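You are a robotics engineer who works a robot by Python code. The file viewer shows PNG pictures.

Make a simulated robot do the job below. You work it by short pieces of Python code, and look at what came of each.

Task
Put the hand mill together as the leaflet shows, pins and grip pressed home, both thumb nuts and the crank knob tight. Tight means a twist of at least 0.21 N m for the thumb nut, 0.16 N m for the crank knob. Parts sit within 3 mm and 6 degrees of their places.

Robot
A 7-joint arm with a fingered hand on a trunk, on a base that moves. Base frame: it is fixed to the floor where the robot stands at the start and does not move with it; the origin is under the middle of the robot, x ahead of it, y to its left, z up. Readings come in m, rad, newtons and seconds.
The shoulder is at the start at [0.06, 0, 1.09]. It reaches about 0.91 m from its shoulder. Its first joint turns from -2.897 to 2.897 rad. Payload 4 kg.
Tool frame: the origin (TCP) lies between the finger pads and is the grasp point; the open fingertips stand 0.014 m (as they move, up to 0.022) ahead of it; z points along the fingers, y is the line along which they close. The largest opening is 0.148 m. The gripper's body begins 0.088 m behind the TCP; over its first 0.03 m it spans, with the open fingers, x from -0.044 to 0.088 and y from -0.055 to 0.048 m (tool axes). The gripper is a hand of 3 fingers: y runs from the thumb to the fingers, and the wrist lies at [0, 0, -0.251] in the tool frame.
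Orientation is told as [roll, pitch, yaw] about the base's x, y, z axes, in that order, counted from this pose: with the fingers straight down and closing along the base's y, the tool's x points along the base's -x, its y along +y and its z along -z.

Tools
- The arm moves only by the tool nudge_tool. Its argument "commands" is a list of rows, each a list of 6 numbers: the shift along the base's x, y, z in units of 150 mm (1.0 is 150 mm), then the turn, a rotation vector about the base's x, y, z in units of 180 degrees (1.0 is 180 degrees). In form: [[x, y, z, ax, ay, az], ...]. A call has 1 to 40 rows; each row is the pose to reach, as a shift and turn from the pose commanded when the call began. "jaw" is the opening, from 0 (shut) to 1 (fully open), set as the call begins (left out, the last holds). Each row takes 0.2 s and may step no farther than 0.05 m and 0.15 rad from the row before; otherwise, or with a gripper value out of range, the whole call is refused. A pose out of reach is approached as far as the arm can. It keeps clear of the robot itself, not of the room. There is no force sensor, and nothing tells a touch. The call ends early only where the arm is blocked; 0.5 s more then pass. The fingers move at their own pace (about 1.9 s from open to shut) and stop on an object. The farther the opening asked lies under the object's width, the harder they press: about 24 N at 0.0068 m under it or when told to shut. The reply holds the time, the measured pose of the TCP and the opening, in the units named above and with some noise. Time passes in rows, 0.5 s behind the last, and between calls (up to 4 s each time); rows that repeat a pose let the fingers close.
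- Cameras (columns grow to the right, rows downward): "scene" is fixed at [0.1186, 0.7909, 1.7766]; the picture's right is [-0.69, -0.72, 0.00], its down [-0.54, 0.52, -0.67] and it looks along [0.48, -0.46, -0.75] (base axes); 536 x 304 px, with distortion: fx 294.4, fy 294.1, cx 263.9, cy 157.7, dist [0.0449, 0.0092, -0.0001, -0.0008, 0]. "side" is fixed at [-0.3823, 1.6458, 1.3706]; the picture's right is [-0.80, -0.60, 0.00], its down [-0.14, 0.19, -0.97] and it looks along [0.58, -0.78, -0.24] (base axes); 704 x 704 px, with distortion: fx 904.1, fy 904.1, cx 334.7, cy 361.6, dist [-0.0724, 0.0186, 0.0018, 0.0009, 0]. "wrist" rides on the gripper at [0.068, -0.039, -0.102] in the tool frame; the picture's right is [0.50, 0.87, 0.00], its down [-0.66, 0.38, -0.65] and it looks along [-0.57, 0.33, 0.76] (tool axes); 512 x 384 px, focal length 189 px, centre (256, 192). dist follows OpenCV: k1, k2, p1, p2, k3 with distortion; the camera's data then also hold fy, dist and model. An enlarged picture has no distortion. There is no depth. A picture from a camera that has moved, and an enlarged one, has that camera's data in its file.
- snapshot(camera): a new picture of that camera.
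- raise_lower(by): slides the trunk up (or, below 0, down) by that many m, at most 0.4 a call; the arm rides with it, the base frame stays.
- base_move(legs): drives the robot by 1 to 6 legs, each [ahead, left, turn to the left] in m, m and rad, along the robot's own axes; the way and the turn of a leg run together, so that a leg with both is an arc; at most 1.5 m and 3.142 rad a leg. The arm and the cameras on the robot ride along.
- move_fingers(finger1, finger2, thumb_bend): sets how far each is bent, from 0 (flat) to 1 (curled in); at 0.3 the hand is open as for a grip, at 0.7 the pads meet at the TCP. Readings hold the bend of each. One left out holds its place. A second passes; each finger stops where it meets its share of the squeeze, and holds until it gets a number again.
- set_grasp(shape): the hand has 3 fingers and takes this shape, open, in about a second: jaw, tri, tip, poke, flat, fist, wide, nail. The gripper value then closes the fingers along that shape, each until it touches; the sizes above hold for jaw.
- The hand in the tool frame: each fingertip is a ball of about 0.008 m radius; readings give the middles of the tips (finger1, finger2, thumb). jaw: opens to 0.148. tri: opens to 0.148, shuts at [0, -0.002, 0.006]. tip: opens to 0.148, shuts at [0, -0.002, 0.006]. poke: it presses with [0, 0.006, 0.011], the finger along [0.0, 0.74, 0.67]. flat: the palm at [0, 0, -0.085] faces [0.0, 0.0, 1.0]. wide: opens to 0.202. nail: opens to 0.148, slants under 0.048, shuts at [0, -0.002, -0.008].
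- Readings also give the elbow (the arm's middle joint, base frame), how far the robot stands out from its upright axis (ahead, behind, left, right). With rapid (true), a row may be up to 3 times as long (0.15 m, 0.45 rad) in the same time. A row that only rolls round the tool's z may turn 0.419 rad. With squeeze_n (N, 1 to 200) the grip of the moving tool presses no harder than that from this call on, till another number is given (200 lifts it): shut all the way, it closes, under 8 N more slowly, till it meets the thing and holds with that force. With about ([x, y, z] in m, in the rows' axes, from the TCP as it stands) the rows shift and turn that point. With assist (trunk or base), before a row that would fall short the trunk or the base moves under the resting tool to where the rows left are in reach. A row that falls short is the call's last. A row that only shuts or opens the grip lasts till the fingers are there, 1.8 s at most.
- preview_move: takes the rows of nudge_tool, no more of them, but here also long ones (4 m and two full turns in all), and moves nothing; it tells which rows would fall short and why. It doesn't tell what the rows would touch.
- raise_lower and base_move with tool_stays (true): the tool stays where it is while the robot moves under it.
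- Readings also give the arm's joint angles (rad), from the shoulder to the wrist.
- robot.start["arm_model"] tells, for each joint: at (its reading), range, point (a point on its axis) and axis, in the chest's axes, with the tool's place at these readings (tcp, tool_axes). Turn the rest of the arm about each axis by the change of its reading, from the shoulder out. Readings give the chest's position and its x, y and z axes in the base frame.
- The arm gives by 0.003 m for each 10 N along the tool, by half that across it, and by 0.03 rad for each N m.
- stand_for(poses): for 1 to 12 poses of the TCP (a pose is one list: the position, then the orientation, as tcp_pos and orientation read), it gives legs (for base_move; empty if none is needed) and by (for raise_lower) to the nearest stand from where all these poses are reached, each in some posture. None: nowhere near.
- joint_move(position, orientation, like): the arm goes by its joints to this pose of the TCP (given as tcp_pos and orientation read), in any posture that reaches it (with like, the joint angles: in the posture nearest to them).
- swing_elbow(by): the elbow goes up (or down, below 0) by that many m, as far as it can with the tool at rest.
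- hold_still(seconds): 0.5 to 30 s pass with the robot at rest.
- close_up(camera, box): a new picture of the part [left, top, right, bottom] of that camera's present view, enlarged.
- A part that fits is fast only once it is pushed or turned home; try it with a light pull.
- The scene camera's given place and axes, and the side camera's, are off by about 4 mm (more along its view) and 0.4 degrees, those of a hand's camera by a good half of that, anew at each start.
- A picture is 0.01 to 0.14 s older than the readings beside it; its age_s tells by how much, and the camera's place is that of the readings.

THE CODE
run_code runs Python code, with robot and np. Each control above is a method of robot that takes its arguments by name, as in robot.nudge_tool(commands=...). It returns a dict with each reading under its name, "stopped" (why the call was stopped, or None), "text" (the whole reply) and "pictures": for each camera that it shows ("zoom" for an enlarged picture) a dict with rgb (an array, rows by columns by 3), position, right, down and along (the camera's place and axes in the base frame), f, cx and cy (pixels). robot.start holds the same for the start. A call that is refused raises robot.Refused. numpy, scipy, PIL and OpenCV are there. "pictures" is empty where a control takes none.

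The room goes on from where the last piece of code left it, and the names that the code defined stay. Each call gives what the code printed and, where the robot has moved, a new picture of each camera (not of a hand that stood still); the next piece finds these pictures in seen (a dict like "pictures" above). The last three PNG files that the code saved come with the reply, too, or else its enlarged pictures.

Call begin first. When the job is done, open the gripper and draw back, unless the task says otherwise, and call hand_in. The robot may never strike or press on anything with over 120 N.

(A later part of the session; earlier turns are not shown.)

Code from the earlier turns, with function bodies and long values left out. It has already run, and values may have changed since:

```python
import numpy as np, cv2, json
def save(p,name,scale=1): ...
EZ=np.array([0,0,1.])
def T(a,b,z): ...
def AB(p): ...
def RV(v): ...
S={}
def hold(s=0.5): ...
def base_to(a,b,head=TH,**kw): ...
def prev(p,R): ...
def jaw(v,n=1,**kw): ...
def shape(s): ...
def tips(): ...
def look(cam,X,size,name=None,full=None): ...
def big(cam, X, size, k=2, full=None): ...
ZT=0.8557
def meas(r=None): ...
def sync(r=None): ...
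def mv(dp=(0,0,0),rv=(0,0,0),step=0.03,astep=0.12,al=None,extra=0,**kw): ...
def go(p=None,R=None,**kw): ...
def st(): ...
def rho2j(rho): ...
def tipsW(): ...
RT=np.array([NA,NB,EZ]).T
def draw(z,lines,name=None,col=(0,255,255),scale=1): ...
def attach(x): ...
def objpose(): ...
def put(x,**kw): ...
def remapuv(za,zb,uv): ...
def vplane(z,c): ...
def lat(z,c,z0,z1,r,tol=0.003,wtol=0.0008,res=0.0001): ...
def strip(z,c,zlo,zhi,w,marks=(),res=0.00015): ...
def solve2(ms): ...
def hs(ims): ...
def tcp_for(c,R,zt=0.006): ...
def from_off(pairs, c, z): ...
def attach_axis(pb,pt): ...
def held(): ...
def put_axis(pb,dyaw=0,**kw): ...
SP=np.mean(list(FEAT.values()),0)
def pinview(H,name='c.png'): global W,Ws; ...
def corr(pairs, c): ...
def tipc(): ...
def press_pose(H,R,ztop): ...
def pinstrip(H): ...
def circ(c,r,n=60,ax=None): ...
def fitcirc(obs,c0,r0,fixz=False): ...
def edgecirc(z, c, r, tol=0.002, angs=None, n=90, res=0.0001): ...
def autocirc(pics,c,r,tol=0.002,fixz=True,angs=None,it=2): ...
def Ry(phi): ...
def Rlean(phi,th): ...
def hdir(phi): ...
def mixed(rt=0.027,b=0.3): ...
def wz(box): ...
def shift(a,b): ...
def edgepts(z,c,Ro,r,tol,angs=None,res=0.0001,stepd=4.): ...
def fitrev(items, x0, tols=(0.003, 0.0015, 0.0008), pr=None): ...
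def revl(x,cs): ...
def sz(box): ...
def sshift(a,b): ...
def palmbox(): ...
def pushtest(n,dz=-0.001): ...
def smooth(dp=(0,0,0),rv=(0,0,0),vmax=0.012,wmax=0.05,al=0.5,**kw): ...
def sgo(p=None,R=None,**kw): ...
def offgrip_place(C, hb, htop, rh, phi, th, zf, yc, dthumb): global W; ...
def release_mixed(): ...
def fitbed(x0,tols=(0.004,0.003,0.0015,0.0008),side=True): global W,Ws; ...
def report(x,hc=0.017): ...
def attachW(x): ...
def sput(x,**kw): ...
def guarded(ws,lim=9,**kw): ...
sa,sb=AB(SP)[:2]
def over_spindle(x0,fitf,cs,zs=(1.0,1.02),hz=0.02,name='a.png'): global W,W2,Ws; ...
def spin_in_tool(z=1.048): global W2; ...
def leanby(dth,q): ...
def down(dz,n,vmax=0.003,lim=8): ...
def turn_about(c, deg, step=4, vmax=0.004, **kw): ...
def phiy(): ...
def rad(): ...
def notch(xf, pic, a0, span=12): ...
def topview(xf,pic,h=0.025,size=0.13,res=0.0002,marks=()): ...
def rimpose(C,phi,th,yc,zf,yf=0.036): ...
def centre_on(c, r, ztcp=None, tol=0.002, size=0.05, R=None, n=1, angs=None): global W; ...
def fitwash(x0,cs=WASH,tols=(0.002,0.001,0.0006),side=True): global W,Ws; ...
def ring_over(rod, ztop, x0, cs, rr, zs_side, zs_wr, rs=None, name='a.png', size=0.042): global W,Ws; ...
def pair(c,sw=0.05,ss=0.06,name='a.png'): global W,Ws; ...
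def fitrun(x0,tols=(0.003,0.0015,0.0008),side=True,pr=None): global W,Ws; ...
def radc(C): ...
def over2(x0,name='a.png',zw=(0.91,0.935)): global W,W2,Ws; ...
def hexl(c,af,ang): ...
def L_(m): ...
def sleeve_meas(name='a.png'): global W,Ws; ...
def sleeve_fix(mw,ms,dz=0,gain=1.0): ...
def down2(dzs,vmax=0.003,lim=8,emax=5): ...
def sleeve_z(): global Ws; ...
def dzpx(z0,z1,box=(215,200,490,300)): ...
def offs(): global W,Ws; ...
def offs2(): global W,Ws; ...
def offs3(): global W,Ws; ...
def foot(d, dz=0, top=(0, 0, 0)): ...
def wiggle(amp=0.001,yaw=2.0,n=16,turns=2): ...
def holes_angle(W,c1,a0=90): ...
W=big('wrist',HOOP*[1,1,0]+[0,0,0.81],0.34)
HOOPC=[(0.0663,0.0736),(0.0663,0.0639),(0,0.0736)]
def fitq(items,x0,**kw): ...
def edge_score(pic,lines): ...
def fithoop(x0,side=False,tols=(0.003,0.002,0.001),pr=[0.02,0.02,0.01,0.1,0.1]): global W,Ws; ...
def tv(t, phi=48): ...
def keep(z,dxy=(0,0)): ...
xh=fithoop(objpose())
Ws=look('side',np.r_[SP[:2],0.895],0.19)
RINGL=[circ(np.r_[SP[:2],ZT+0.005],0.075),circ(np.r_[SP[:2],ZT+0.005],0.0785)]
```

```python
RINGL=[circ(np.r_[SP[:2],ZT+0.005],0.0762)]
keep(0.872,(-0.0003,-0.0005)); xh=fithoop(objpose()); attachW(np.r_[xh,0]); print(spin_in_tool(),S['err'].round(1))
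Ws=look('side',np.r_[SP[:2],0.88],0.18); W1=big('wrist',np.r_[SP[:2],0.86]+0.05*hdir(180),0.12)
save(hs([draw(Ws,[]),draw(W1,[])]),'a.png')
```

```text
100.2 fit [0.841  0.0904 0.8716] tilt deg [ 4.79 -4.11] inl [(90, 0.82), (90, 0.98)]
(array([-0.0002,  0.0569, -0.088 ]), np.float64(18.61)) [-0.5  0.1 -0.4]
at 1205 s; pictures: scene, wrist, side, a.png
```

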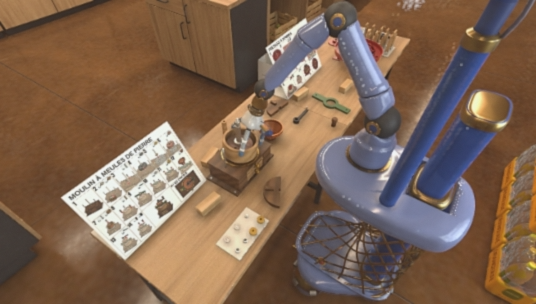

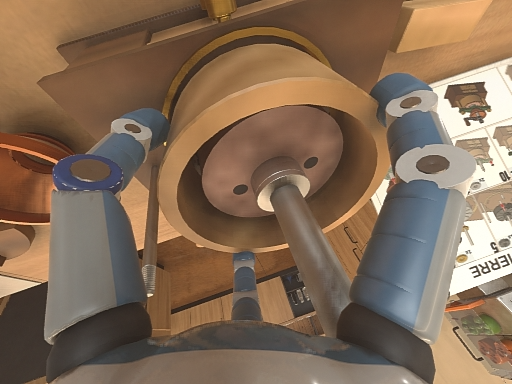

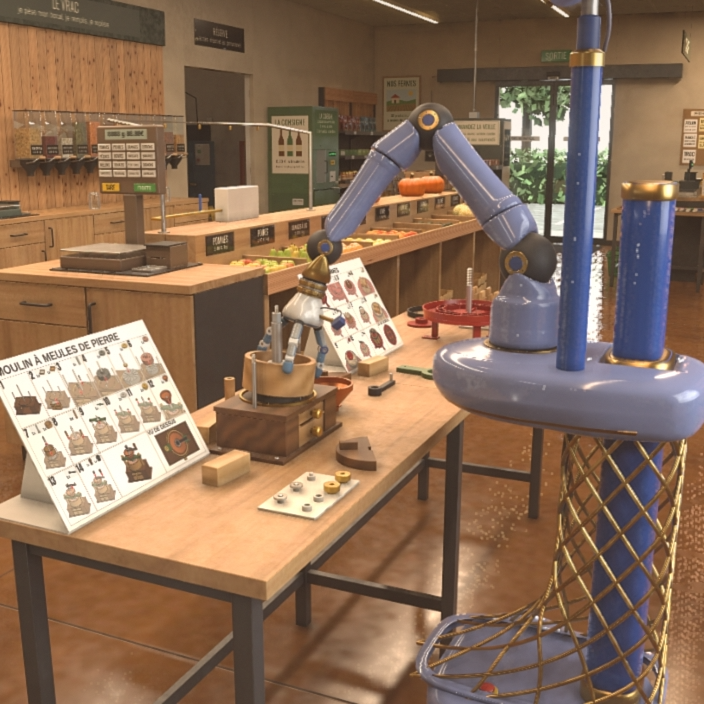

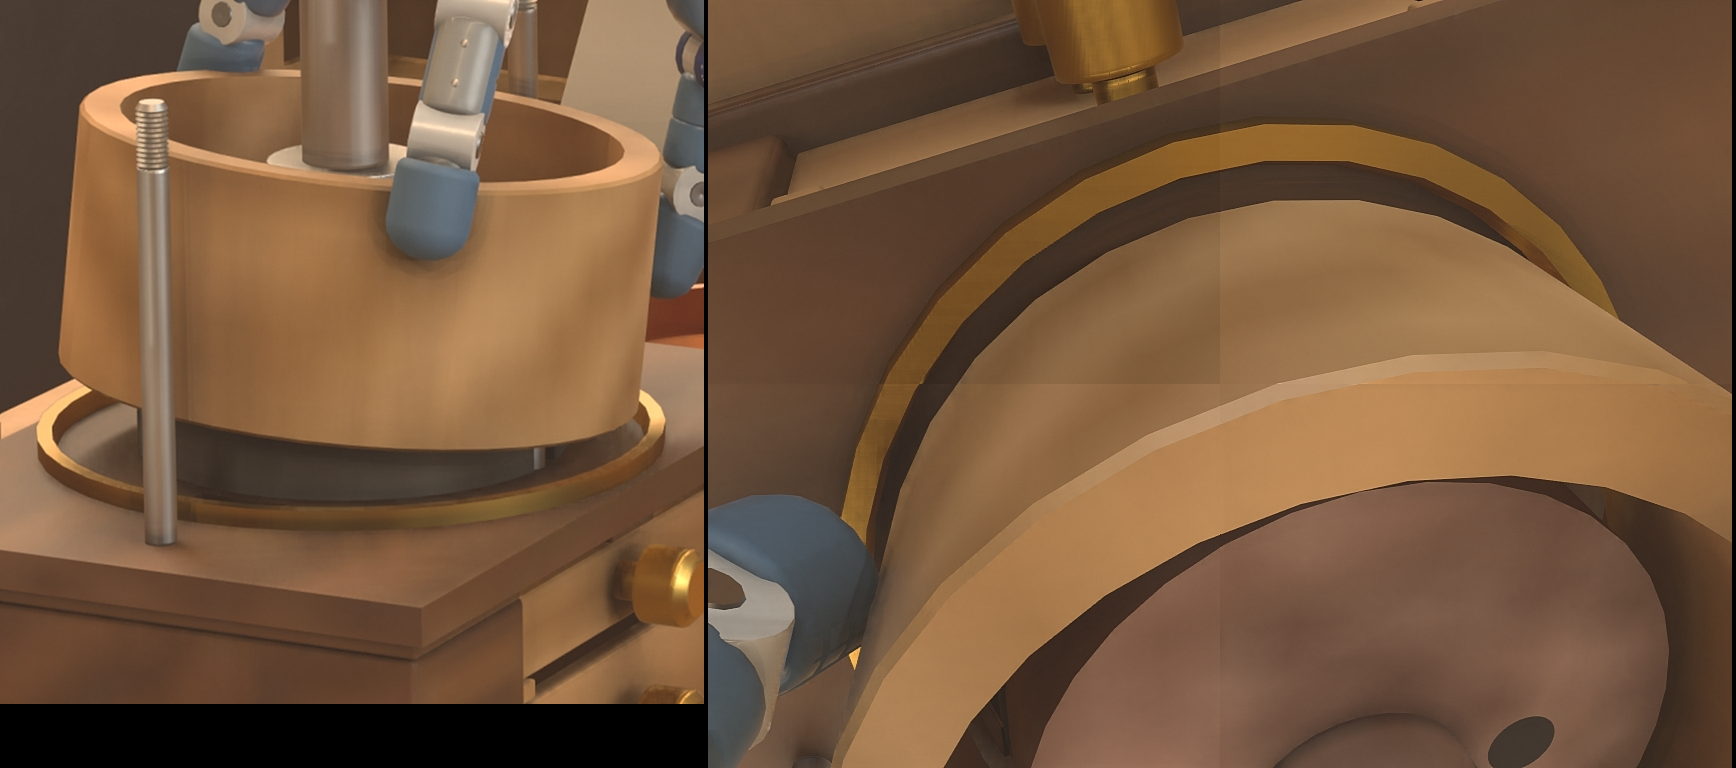

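```python
smooth((0,0,-0.0085),vmax=0.002,al=0); xh=fithoop(objpose()); print(S['err'].round(1),spin_in_tool())
smooth([0,0,-0.004]+0.002*hdir(48),vmax=0.001,al=0); xh=fithoop(xh+[0,0,-0.002,-0.02,0.018]); print(S['err'].round(1),spin_in_tool())
Ws=look('side',np.r_[SP[:2],0.88],0.18); a_=draw(Ws,[])
jaw(0.93); hold(); print(tips().ravel(),rad())
Ws=look('side',np.r_[SP[:2],0.88],0.18); save(hs([a_,draw(Ws,[])]),'a.png')
```

```text
101.7 fit [0.8418 0.0898 0.8636] tilt deg [ 4.72 -3.95] inl [(90, 0.71), (90, 0.96)]
[ 0.7 -0.4  0.2] (array([ 0.001 ,  0.0566, -0.088 ]), np.float64(18.7))
97.3 fit [0.8411 0.0901 0.8611] tilt deg [ 3.04 -2.53] inl [(90, 0.81), (90, 0.99)]
[-0.2  0.1  1.3] (array([-0.    ,  0.0544, -0.088 ]), np.float64(18.5))
[ 0.0891  0.0497 -0.0066 -0.0879  0.0516 -0.0068 -0.0004 -0.1018 -0.0082] ([(0.091, 0.931), (0.0913, 0.933), (0.123, 0.8846)], array([ 0.1, -0.4,  0.2]))
at 1210 s; pictures: scene, wrist, side, a.png
```

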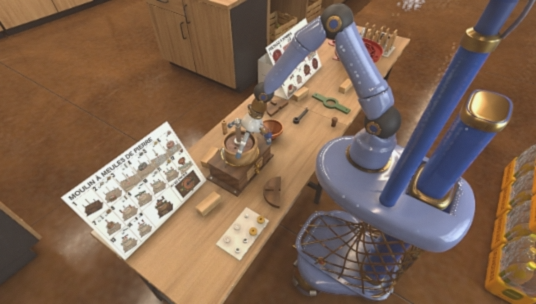

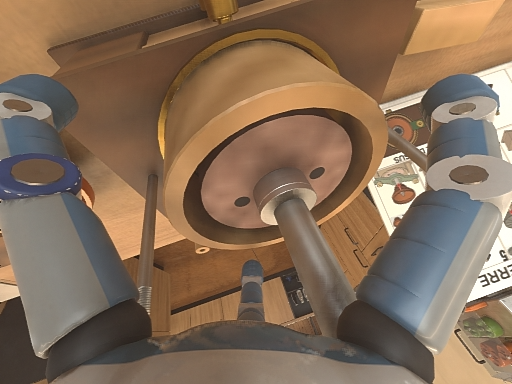

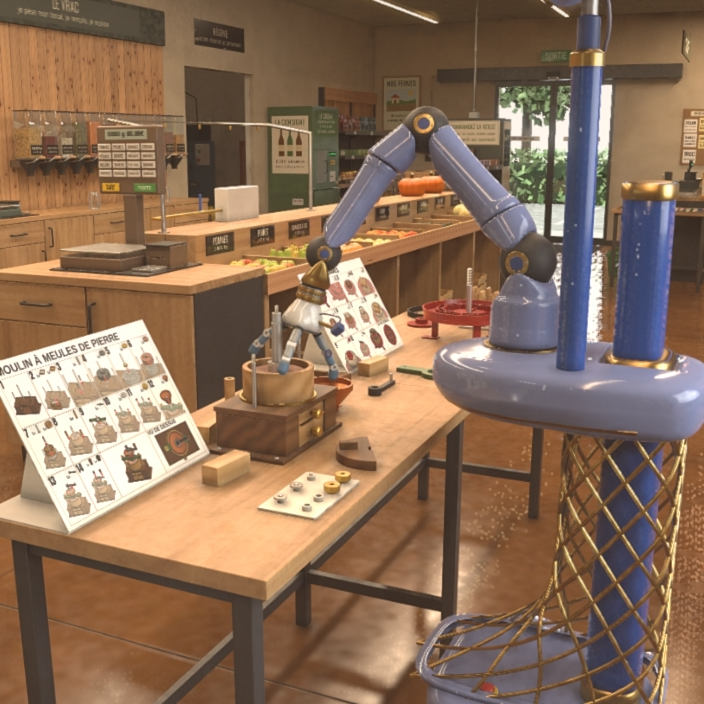

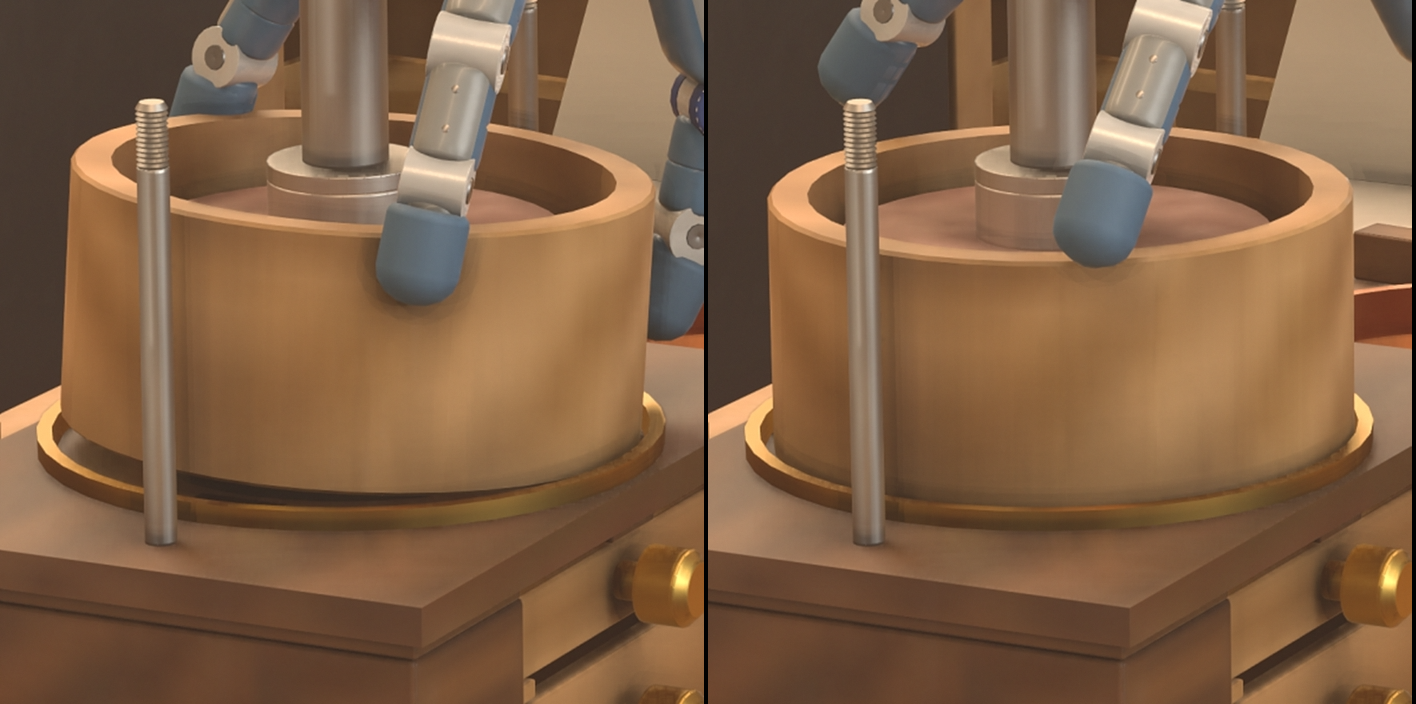

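```python
smooth([0,0,0.03]-0.006*hdir(48),vmax=0.006); mv([0,0,0.06]-0.005*hdir(48),step=0.02)
xh=fithoop(np.r_[sa,sb,ZT,0,0]); print((xh[:3]-[sa,sb,ZT])*1e3)
mv([0,0,0.11],step=0.025); shape('jaw'); jaw(rho2j(0.03))
go(T(0.97,-0.03,1.08),Ry(90)); go(T(1.0373,-0.0436,0.93),Ry(90)); go(T(1.0373,-0.0436,0.885),Ry(90),step=0.015); st()
C1=T(1.0373,-0.0436,0.842)
W=look('wrist',C1-[0,0,0.03],0.1); Ws=look('side',C1-[0,0,0.02],0.12)
c,r,q=autocirc([W],C1,0.0047,tol=0.002); print(AB(c),r,q); c2,r2,q2=autocirc([W],c,0.0115,tol=0.0015); print(AB(c2),r2,q2)
save(hs([draw(W,[circ(c,r),circ(c2,r2),circ(c2-[0,0,0.081],r2)],scale=1.8),draw(Ws,[circ(c2,r2)])]),'a.png')
```

```text
112.1 fit [0.8404 0.0881 0.8556] tilt deg [-0.15  0.2 ] inl [(90, 0.66), (90, 0.97)]
[-1.2292 -2.6757 -0.1135]
  large error [-5.   2.5  7.8] [ -1.5 -10.4   3.1]
  large error [-5.2 -0.2 14.6] [-2.6 -4.7  0.7]
t 1223.2 ab [ 1.0321 -0.0438  0.8996] err [-5.2 -0.2 14.6] [-3. -5.  1.] yaw 0.001 w 0.0431 q [-0.012, 1.491, 0.37, 0.192, -0.374, 1.468, -1.492]
[ 1.0374 -0.0427  0.842 ] 0.004510266515141594 0.967032967032967
[ 1.0375 -0.0425  0.842 ] 0.011631485143175706 0.945054945054945
at 1223 s; pictures: scene, wrist, side, a.png
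```

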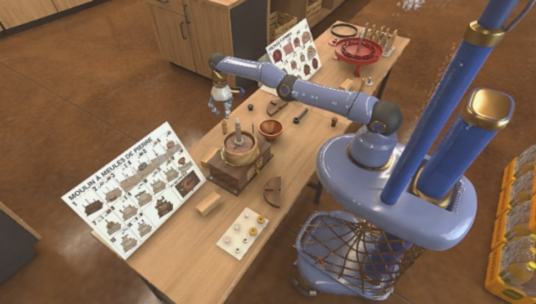

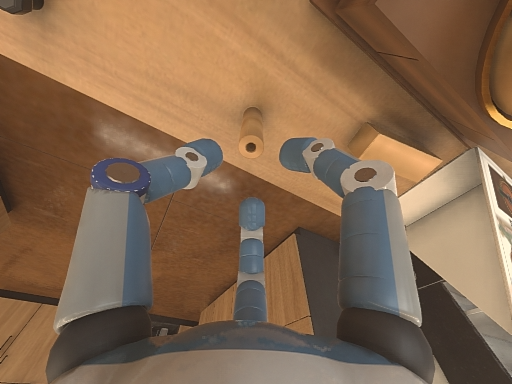

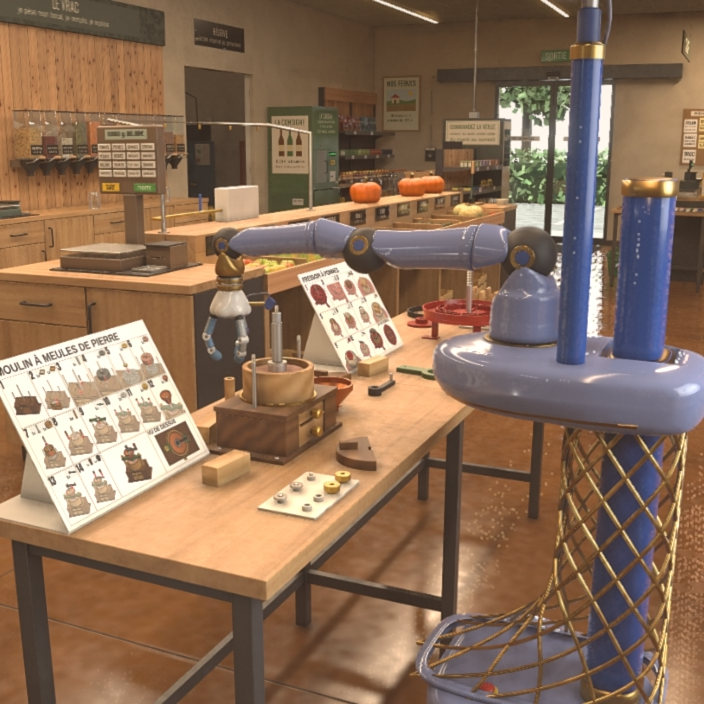

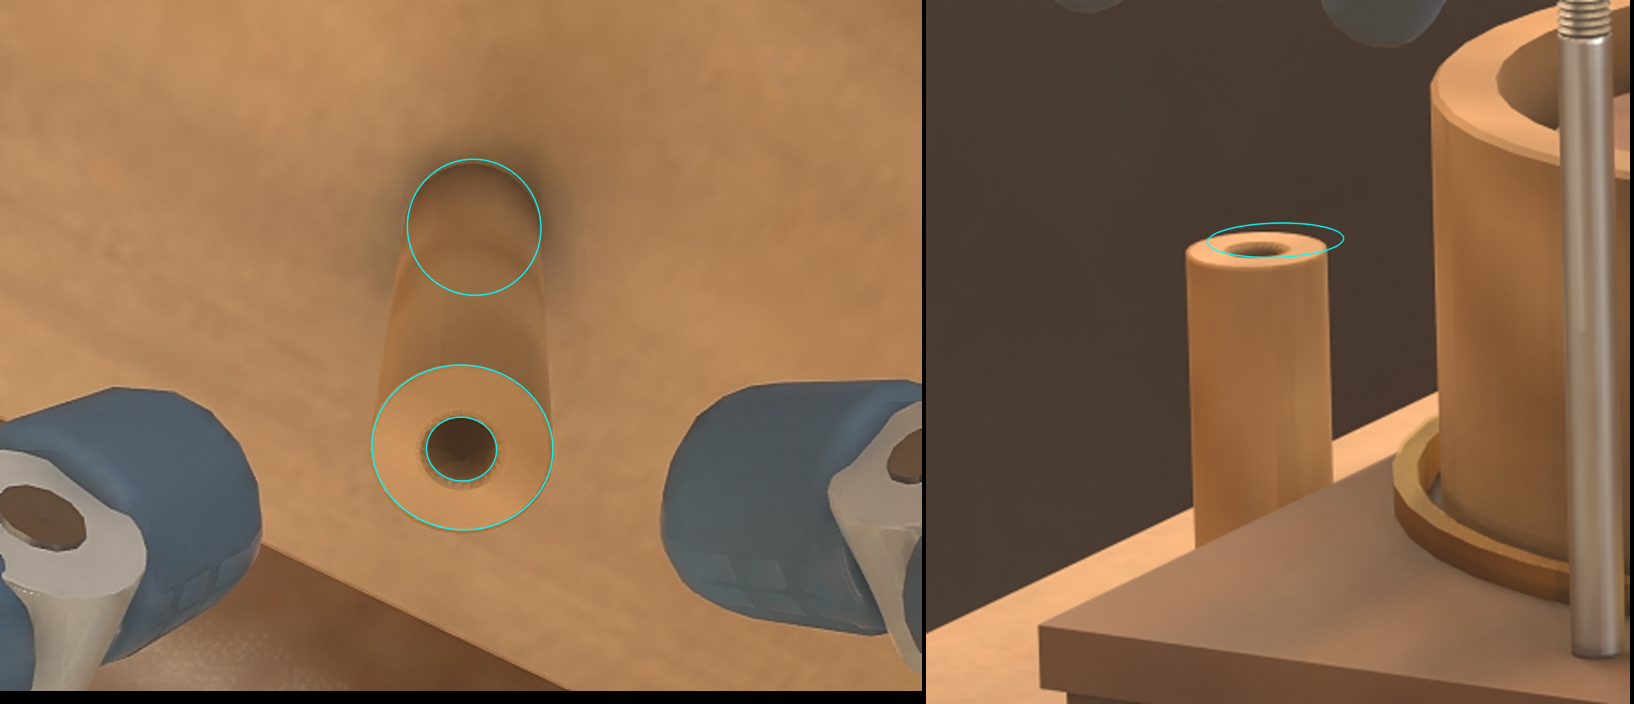

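```python
sync(); go(T(0.98,-0.10,0.98),Ry(90),step=0.02); st()
base_to(0.348,-0.06); sync(); print(S['elbow'],S['trunk travel left (down, up)'])
print(prev(T(1.039,-0.042,0.84),Ry(90)))
go(T(1.039,-0.042,0.95),Ry(90),step=0.02); go(T(1.039,-0.042,0.88),Ry(90),step=0.012); st(); print(AB(np.array(S['elbow'])))
```

```text
t 1224.9 ab [ 0.98   -0.0986  0.9802] err [0.  1.4 0.2] [-1.  2. -0.] yaw -0.0 w 0.0431 q [0.244, 1.004, 0.454, 0.972, -0.401, 1.243, -1.428]
base [ 0.3473 -0.0612  1.151 ] [0.356, 0.0106, 0.214] [0.736, 0.32, 0.324, 0.323]
[0.7128, 0.0331, 1.3034] [-0.585, 0.005]
every row is in reach
fingertips at the last pose, as now bent (base frame): [[0.995, 0.192, 0.834], [1.045, 0.203, 0.834], [1.03, 0.153, 0.834]]
t 1229.3 ab [ 1.0387 -0.0425  0.8787] err [-0.3 -0.5 -1.3] [ 4. -3.  0.] yaw 0.0 w 0.0431 q [0.131, 1.218, 0.414, 0.853, -0.426, 1.134, -1.365]
[ 0.7355 -0.092   1.237 ]
at 1229 s; pictures: scene, wrist, side
```

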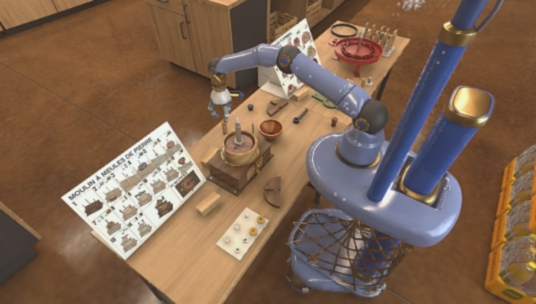

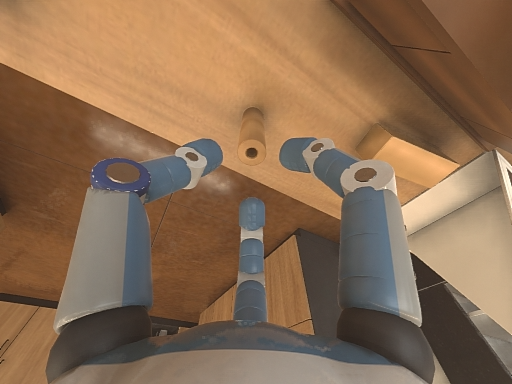

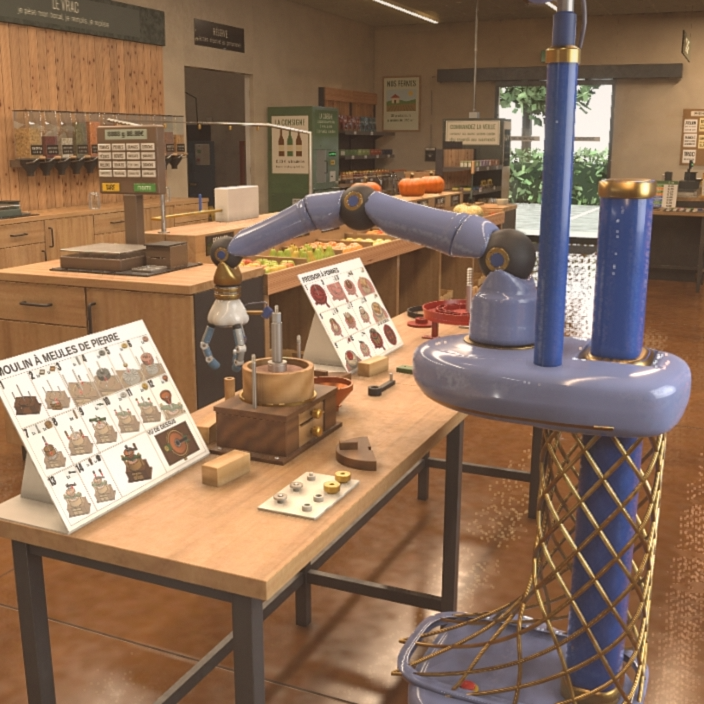

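```python
c=centre_on(T(1.0385,-0.042,0.8406),0.0116,0.855,tol=0.0015,size=0.04)
c=centre_on(c,0.0116,0.8385,tol=0.0015,size=0.04); st()
W=look('wrist',c,0.06); Ws=look('side',c,0.09)
a_=hs([draw(W,[circ(c,0.0116)],scale=1.5),draw(Ws,[circ(c,0.0116)]+[circ(t,0.008,ax=(Ws['right'],Ws['down'])) for t in tipsW()])]); save(a_,'a.png')
print(lat(Ws,c,0.81,0.825,0.012,tol=0.005)['off'])
```

```text
circle [ 1.0393 -0.0424  0.8406] 0.0121 0.86 off [ 0.5 -0.   0. ]
circle [ 1.0393 -0.0417  0.8406] 0.0121 0.98 off [-0.2  0.4  0. ]
t 1231.6 ab [ 1.04   -0.0419  0.8393] err [0.8 0.  2.1] [ 1. -1.  0.] yaw 0.0 w 0.0431 q [0.119, 1.297, 0.401, 0.819, -0.433, 1.087, -1.368]
-0.0012937372444946534
at 1232 s; pictures: scene, wrist, side, a.png
```

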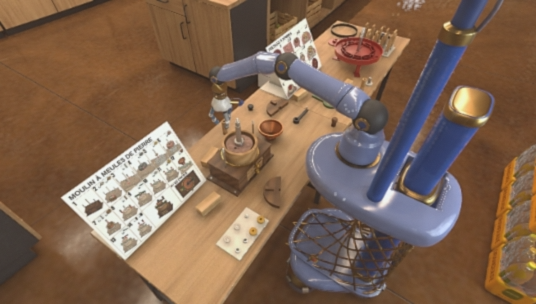

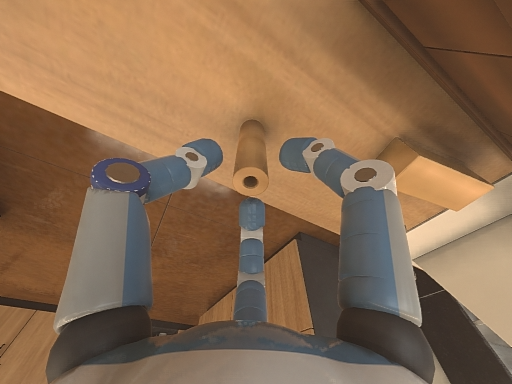

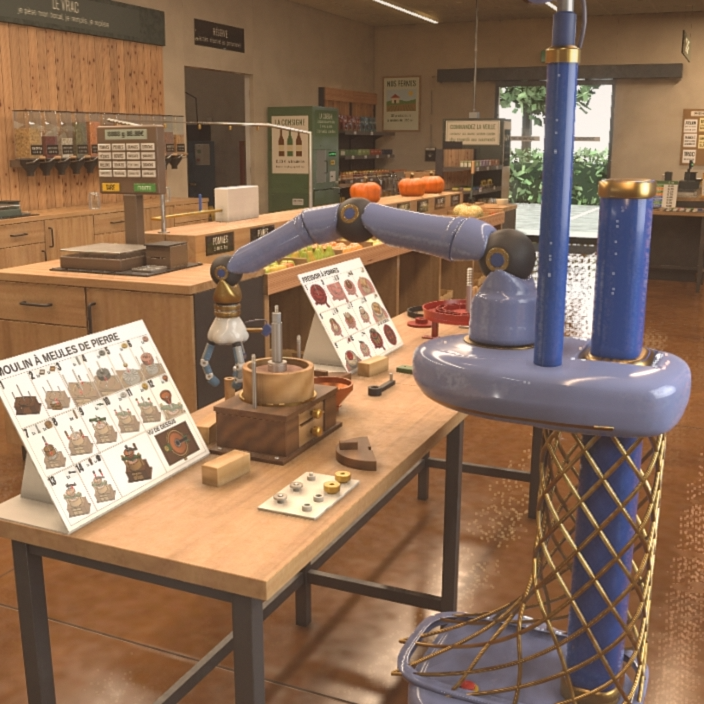

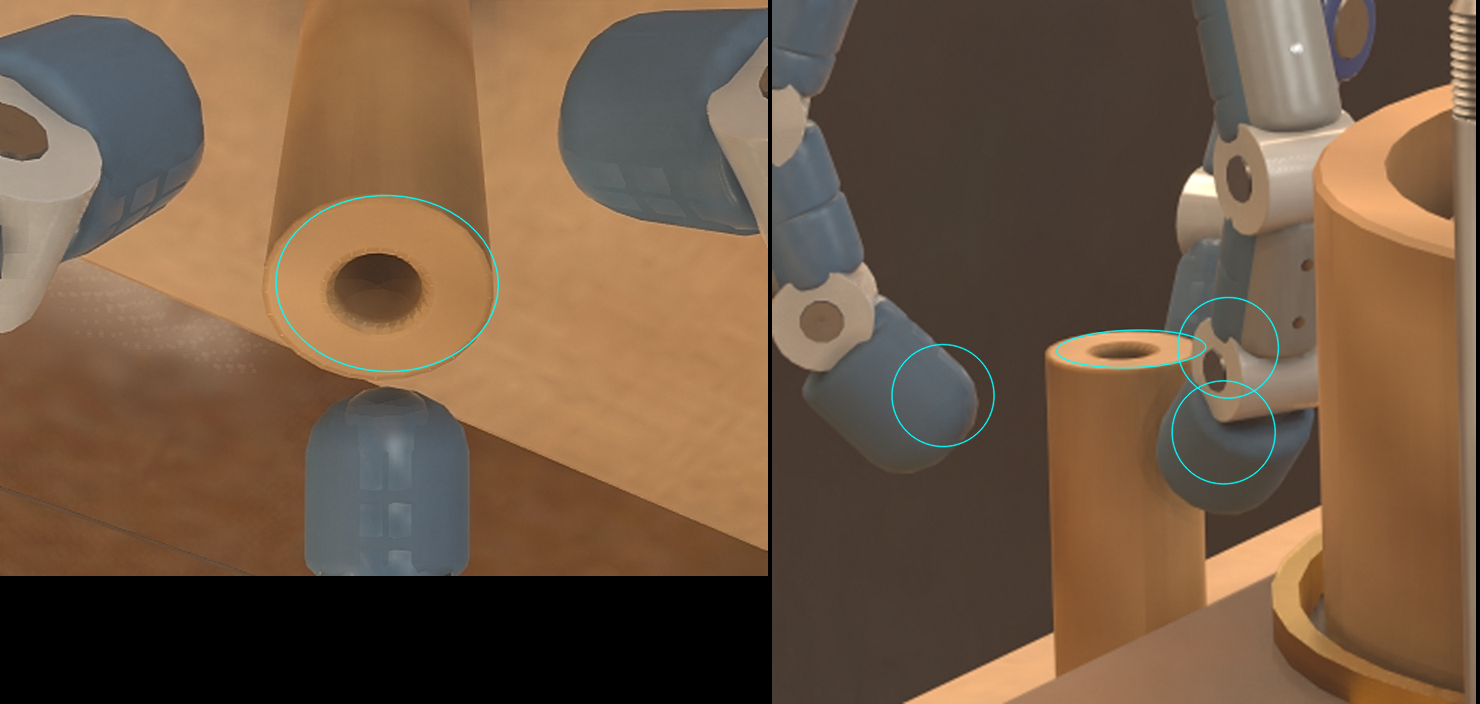

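```python
mv((0,0,0.0015),al=0); jaw(0,squeeze_n=14); hold(); print(tips().ravel(),S['grip_width']); p,R=meas(); LSP=p[2]-0.7606; print(LSP)
smooth((0,0,0.03),vmax=0.005); 
PR=T(0.8413,0.0908-0.0986,0.965); PL=T(0.8413,0.0908+0.0986,0.965)
sgo(T(1.0,-0.05,1.0),Ry(90),vmax=0.02); sgo(T(0.90,-0.03,1.07),vmax=0.02); sgo(PR+[0,0,LSP+0.025],vmax=0.015); sgo(PR+[0,0,LSP+0.008],vmax=0.008); st()
def tube_meas(P,L,name='a.png',r=0.0122,rp=0.004,zw=(0.875,0.895),zs=(0.928,0.944)):
    global W,Ws
    zb=S['mp'][2]-L
    W=look('wrist',np.r_[P[:2],zb-0.01],0.11); Ws=look('side',np.r_[P[:2],zb+0.015],0.14)
    w1=lat(W,P,zb+0.012,zb+0.024,r,tol=0.005,wtol=0.0006); w2=lat(W,P,zb+0.036,zb+0.048,r,tol=0.005,wtol=0.0006); w0=lat(W,P,zw[0],zw[1],rp,tol=0.004,wtol=0.0005)
    s1=lat(Ws,P,zb+0.004,zb+0.016,r,tol=0.005,wtol=0.0006); s2=lat(Ws,P,zb+0.04,zb+0.055,r,tol=0.005,wtol=0.0006); s0=lat(Ws,P,zs[0],zs[1],rp,tol=0.004,wtol=0.0005)
    for n,ms_ in (('wrist',(w0,w1,w2)),('side',(s0,s1,s2))): print(n,[(float(round(m['c'][2],3)),float(round(m['off']*1e3,2)),float(round(m['r']*1e3,2))) for m in ms_])
    save(hs([draw(W,L_(w0)+L_(w1)+L_(w2),scale=1.8),draw(Ws,L_(s0)+L_(s1)+L_(s2))]),name)
    return (w0,w1,w2),(s0,s1,s2)
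def tube_fix(mw,ms,L,dz=0,gain=1.0,tg=1.0):
    zq=S['mp'][2]-L; D=[]
    for (m0,m1,m2),sl0 in ((mw,0.0),(ms,-0.003)):
        sl=(m2['off']-m1['off'])/(m2['c'][2]-m1['c'][2]); o=m1['off']+sl*(zq-m1['c'][2])-(m0['off']+sl0*(zq-m0['c'][2]))
        D.append((m0['e'],-o,-(sl-sl0)))
    E=np.array([d[0][:2] for d in D]); dp=np.r_[np.linalg.solve(E,[d[1] for d in D]),0]; dt=np.r_[np.linalg.solve(E,[d[2] for d in D]),0]
    rv=np.cross(EZ,dt)*gain*tg; print('shift',(AB(dp)*1e3).round(2),'tilt',(AB(dt)*1e3).round(1))
    arm=np.array([0,0,L]); smooth(gain*dp+RV(rv)@arm-arm+[0,0,dz],rv,vmax=0.003,al=0); return np.linalg.norm(dp)
mw,ms=tube_meas(PR,LSP)
```

```text
[ 0.0143  0.0078  0.0061 -0.0148  0.0084  0.0055  0.0003 -0.0165  0.0054] 0.0195
0.07868771963161902
t 1245.5 ab [ 0.8407 -0.0074  1.0504] err [-0.6  0.4 -1.2] [-0.  1.  0.] yaw -0.001 w 0.0197 q [0.328, 0.398, 0.569, 1.822, -0.251, 0.997, -1.23]
wrist [(0.885, -0.06, 4.0), (0.99, 0.11, 11.95), (1.014, -0.07, 11.62)]
side [(0.936, -0.87, 3.95), (0.982, 0.61, 12.1), (1.019, -0.04, 12.09)]
at 1246 s; pictures: scene, wrist, side, a.png
```

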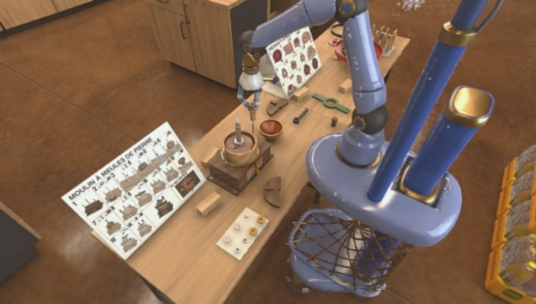

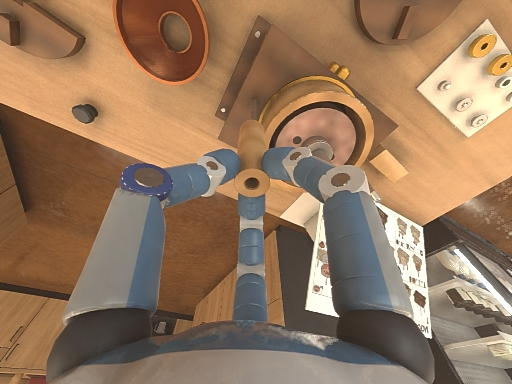

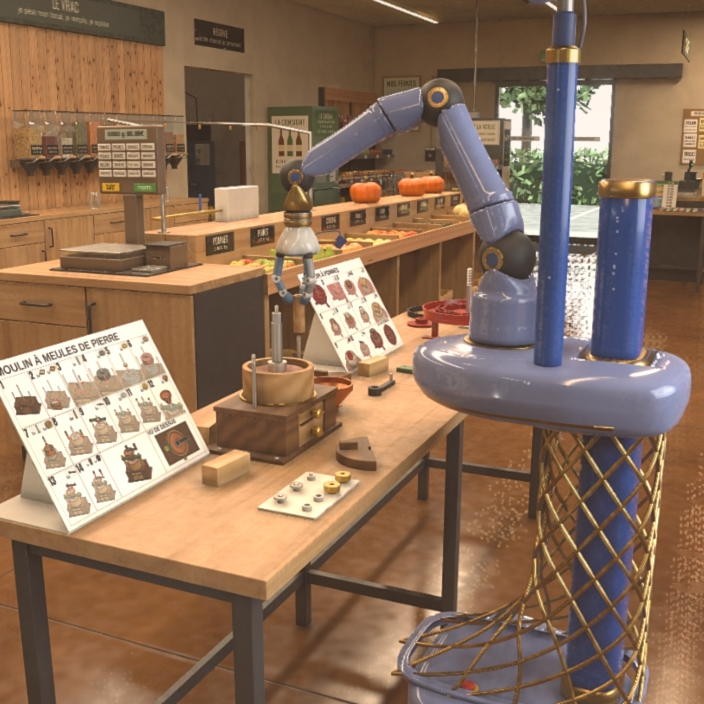

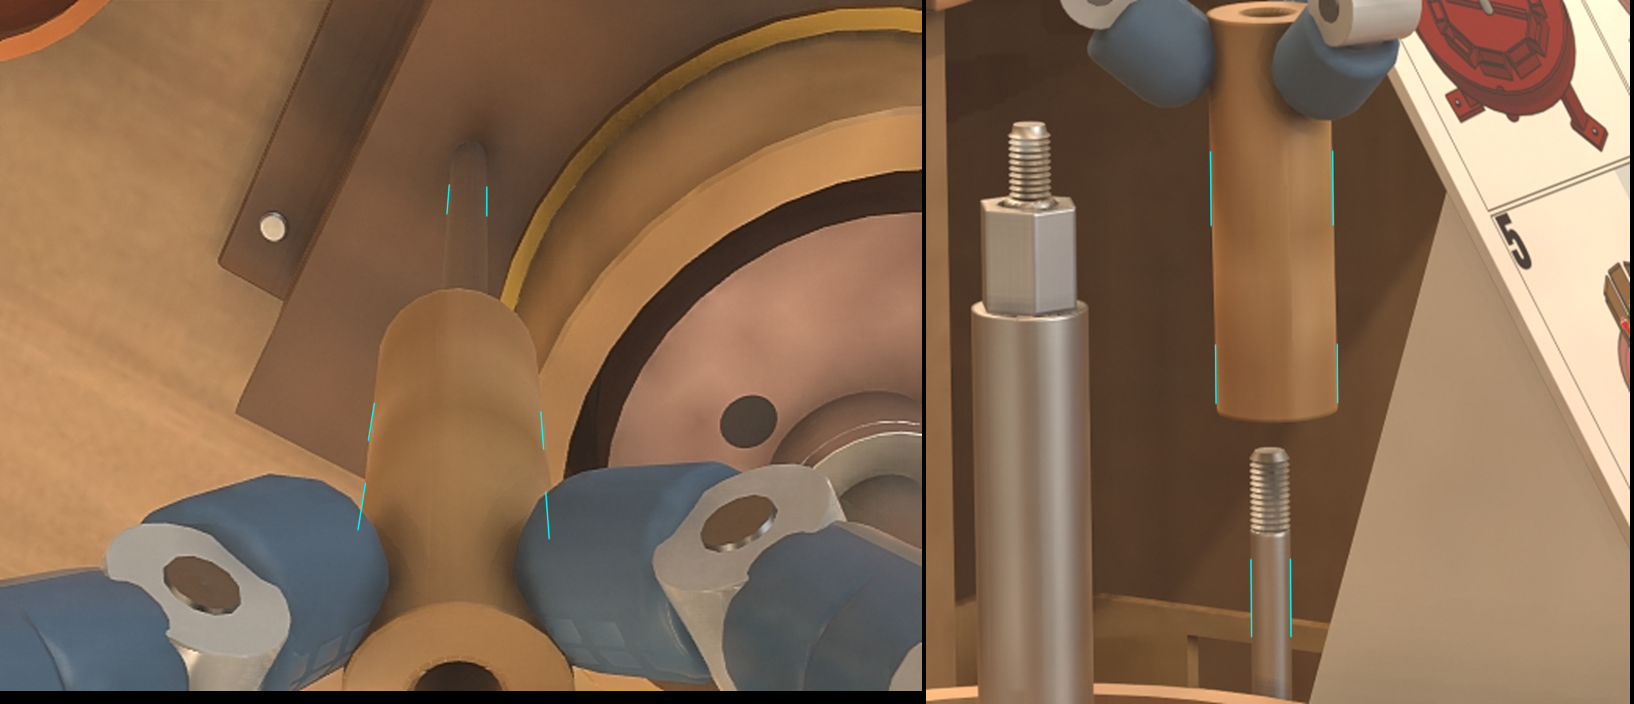

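```python
tube_fix(mw,ms,LSP,-0.003); mw,ms=tube_meas(PR,LSP)
d=tube_fix(mw,ms,LSP,0,tg=0.5); mw,ms=tube_meas(PR,LSP)
bx=[222,150,286,198]; ref=wz(bx)
ok=down2([-0.004,-0.004,-0.005,-0.01,-0.03,-0.03],lim=15,emax=3.2)
pair(np.r_[PR[:2],0.93],0.12,0.16,'b.png')
```

```text
shift [1.42 1.08 0.  ] tilt [ -9.3 -13.4   0. ]
wrist [(0.885, -0.9, 4.05), (0.986, -0.79, 11.83), (1.01, -1.05, 11.63)]
side [(0.936, -0.93, 3.99), (0.978, -0.73, 12.05), (1.016, -0.88, 12.09)]
shift [0.16 0.43 0.  ] tilt [  4.1 -10.3   0. ]
wrist [(0.885, 0.04, 4.06), (0.986, 0.1, 11.71), (1.01, -0.72, 12.27)]
side [(0.936, -0.93, 4.0), (0.978, -2.73, 12.11), (1.016, -2.62, 12.06)]
z 1.0434 shift (2, 0, 1.0) err [ 0.2  0.4 -0.7] [ 0. -4.  1.]
z 1.0388 shift (2, 0, 1.0) err [ 0.4  0.8 -1.2] [ 1. -5.  1.]
z 1.0356 shift (1, 1, 1.0) err [-0.1 -0.7  0.5] [ 1. -5.  1.]
z 1.0251 shift (4, 1, 1.0) err [0.1 0.6 0.1] [ 0. -4.  1.]
z 0.9951 shift (4, 1, 1.0) err [-0.4 -0.2  0.1] [ 0. -4.  0.]
z 0.9656 shift (26, 32, 0.6) err [-0.4  0.2  0.6] [ 0. -5.  0.]
HALT
at 1258 s; pictures: scene, wrist, side, a.png, b.png
```

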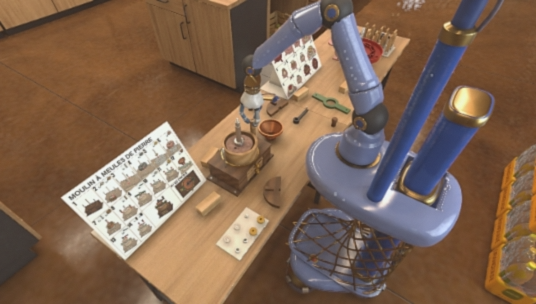

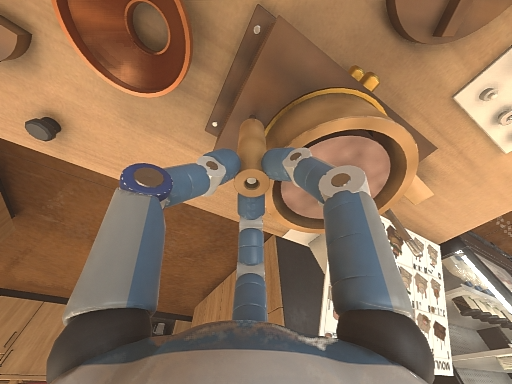

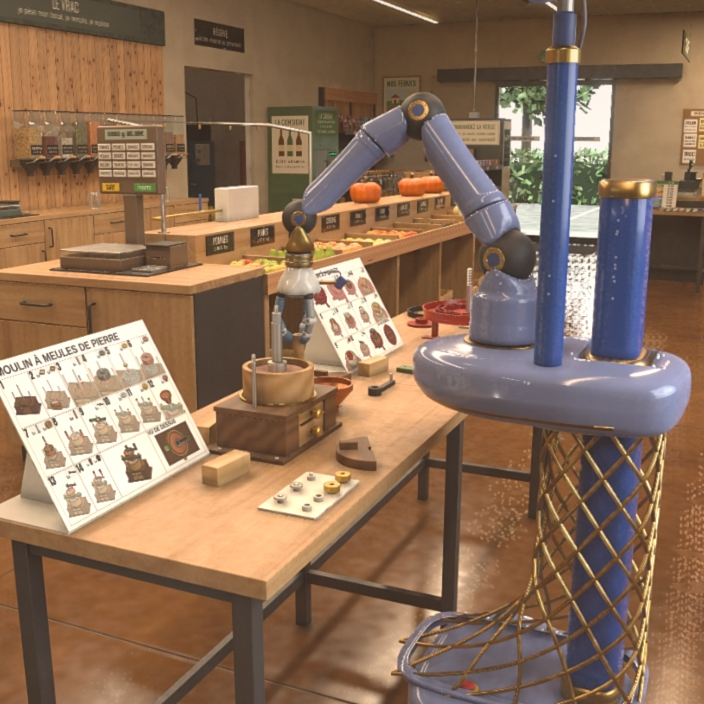

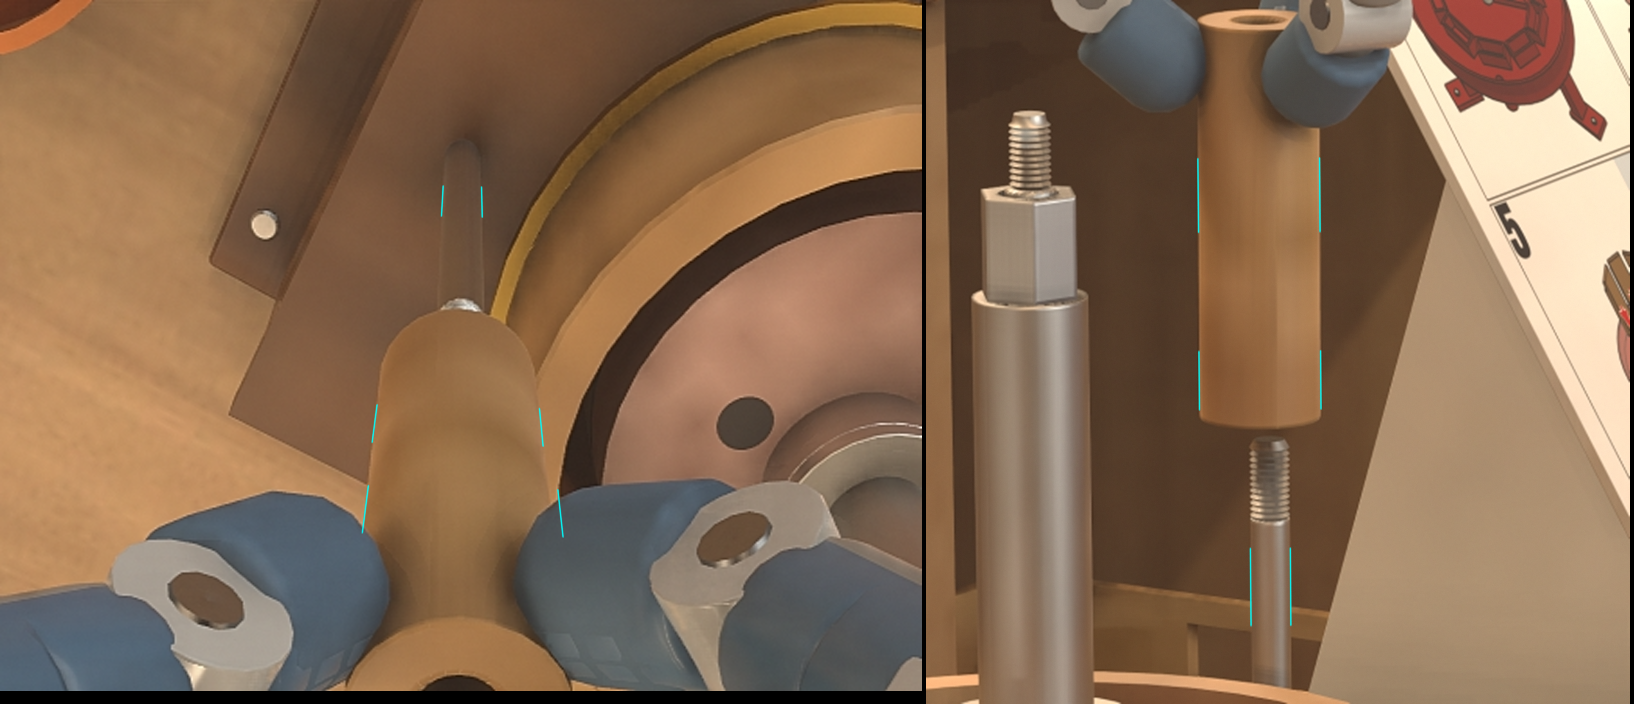

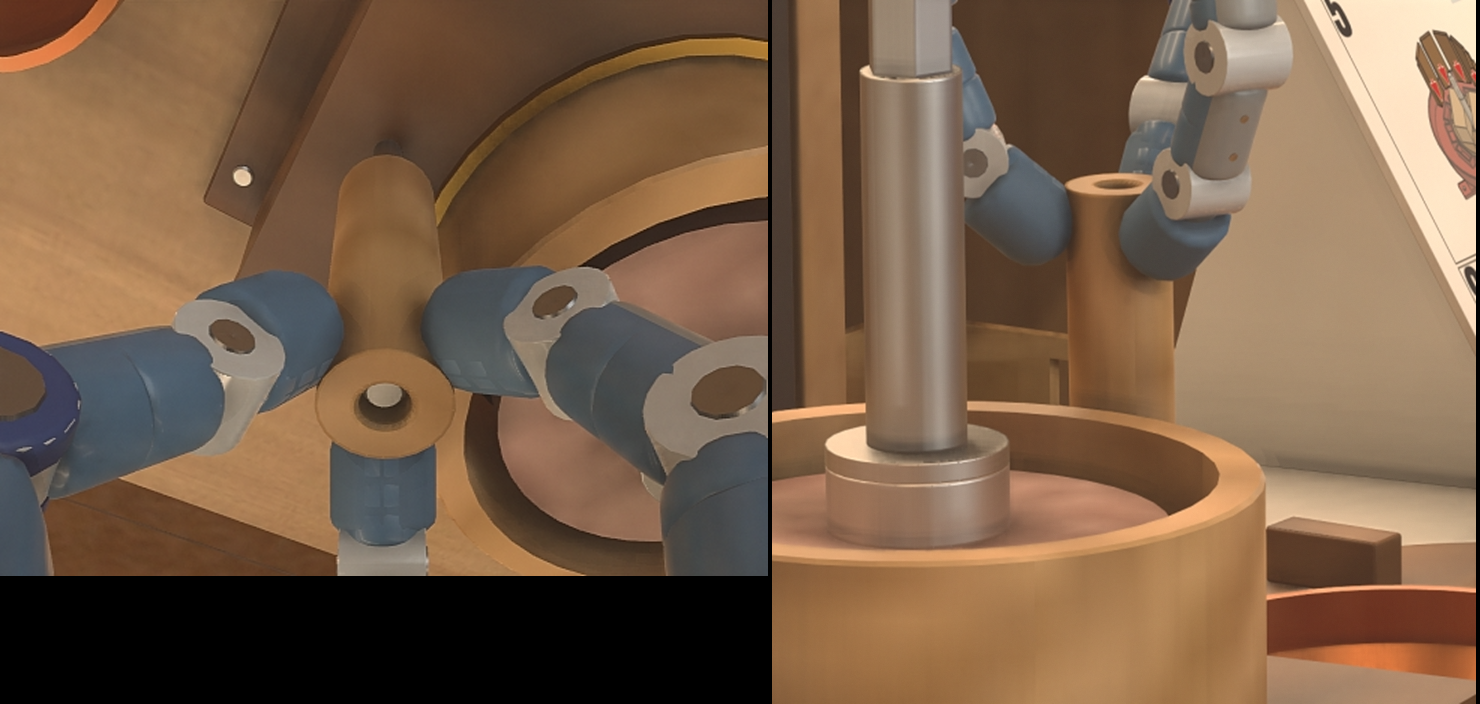

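```python
def seat(z,step=0.002,emax=1.8,nmax=6):
    smooth((0,0,z+0.002-S['mp'][2]),vmax=0.005,al=0); e0=0
    for i in range(nmax):
        smooth((0,0,-step),vmax=0.001,al=0); print(S['mp'][2].round(4),S['err'].round(1))
        if S['err'][2]>emax: break
seat(ZT+LSP,nmax=3)
smooth((0,0,0.002),al=0); jaw(rho2j(0.026),squeeze_n=200); hold(); smooth((0,0,0.05),vmax=0.008)
W=look('wrist',np.r_[PR[:2],0.90],0.12); Ws=look('side',np.r_[PR[:2],0.94],0.1)
save(hs([draw(W,[circ(np.r_[PR[:2],ZT],0.012),circ(np.r_[PR[:2],ZT+0.08],0.012)],scale=1.5),strip(Ws,PR,0.91,0.975,0.05,res=0.0001)]),'a.png')
mv((0,0,0.12),step=0.025)
```

```text
0.9342 [0.8 0.3 0.4]
0.9328 [0.1 0.7 1. ]
0.9326 [0.2 0.6 2.7]
at 1270 s; pictures: scene, wrist, side, a.png
```

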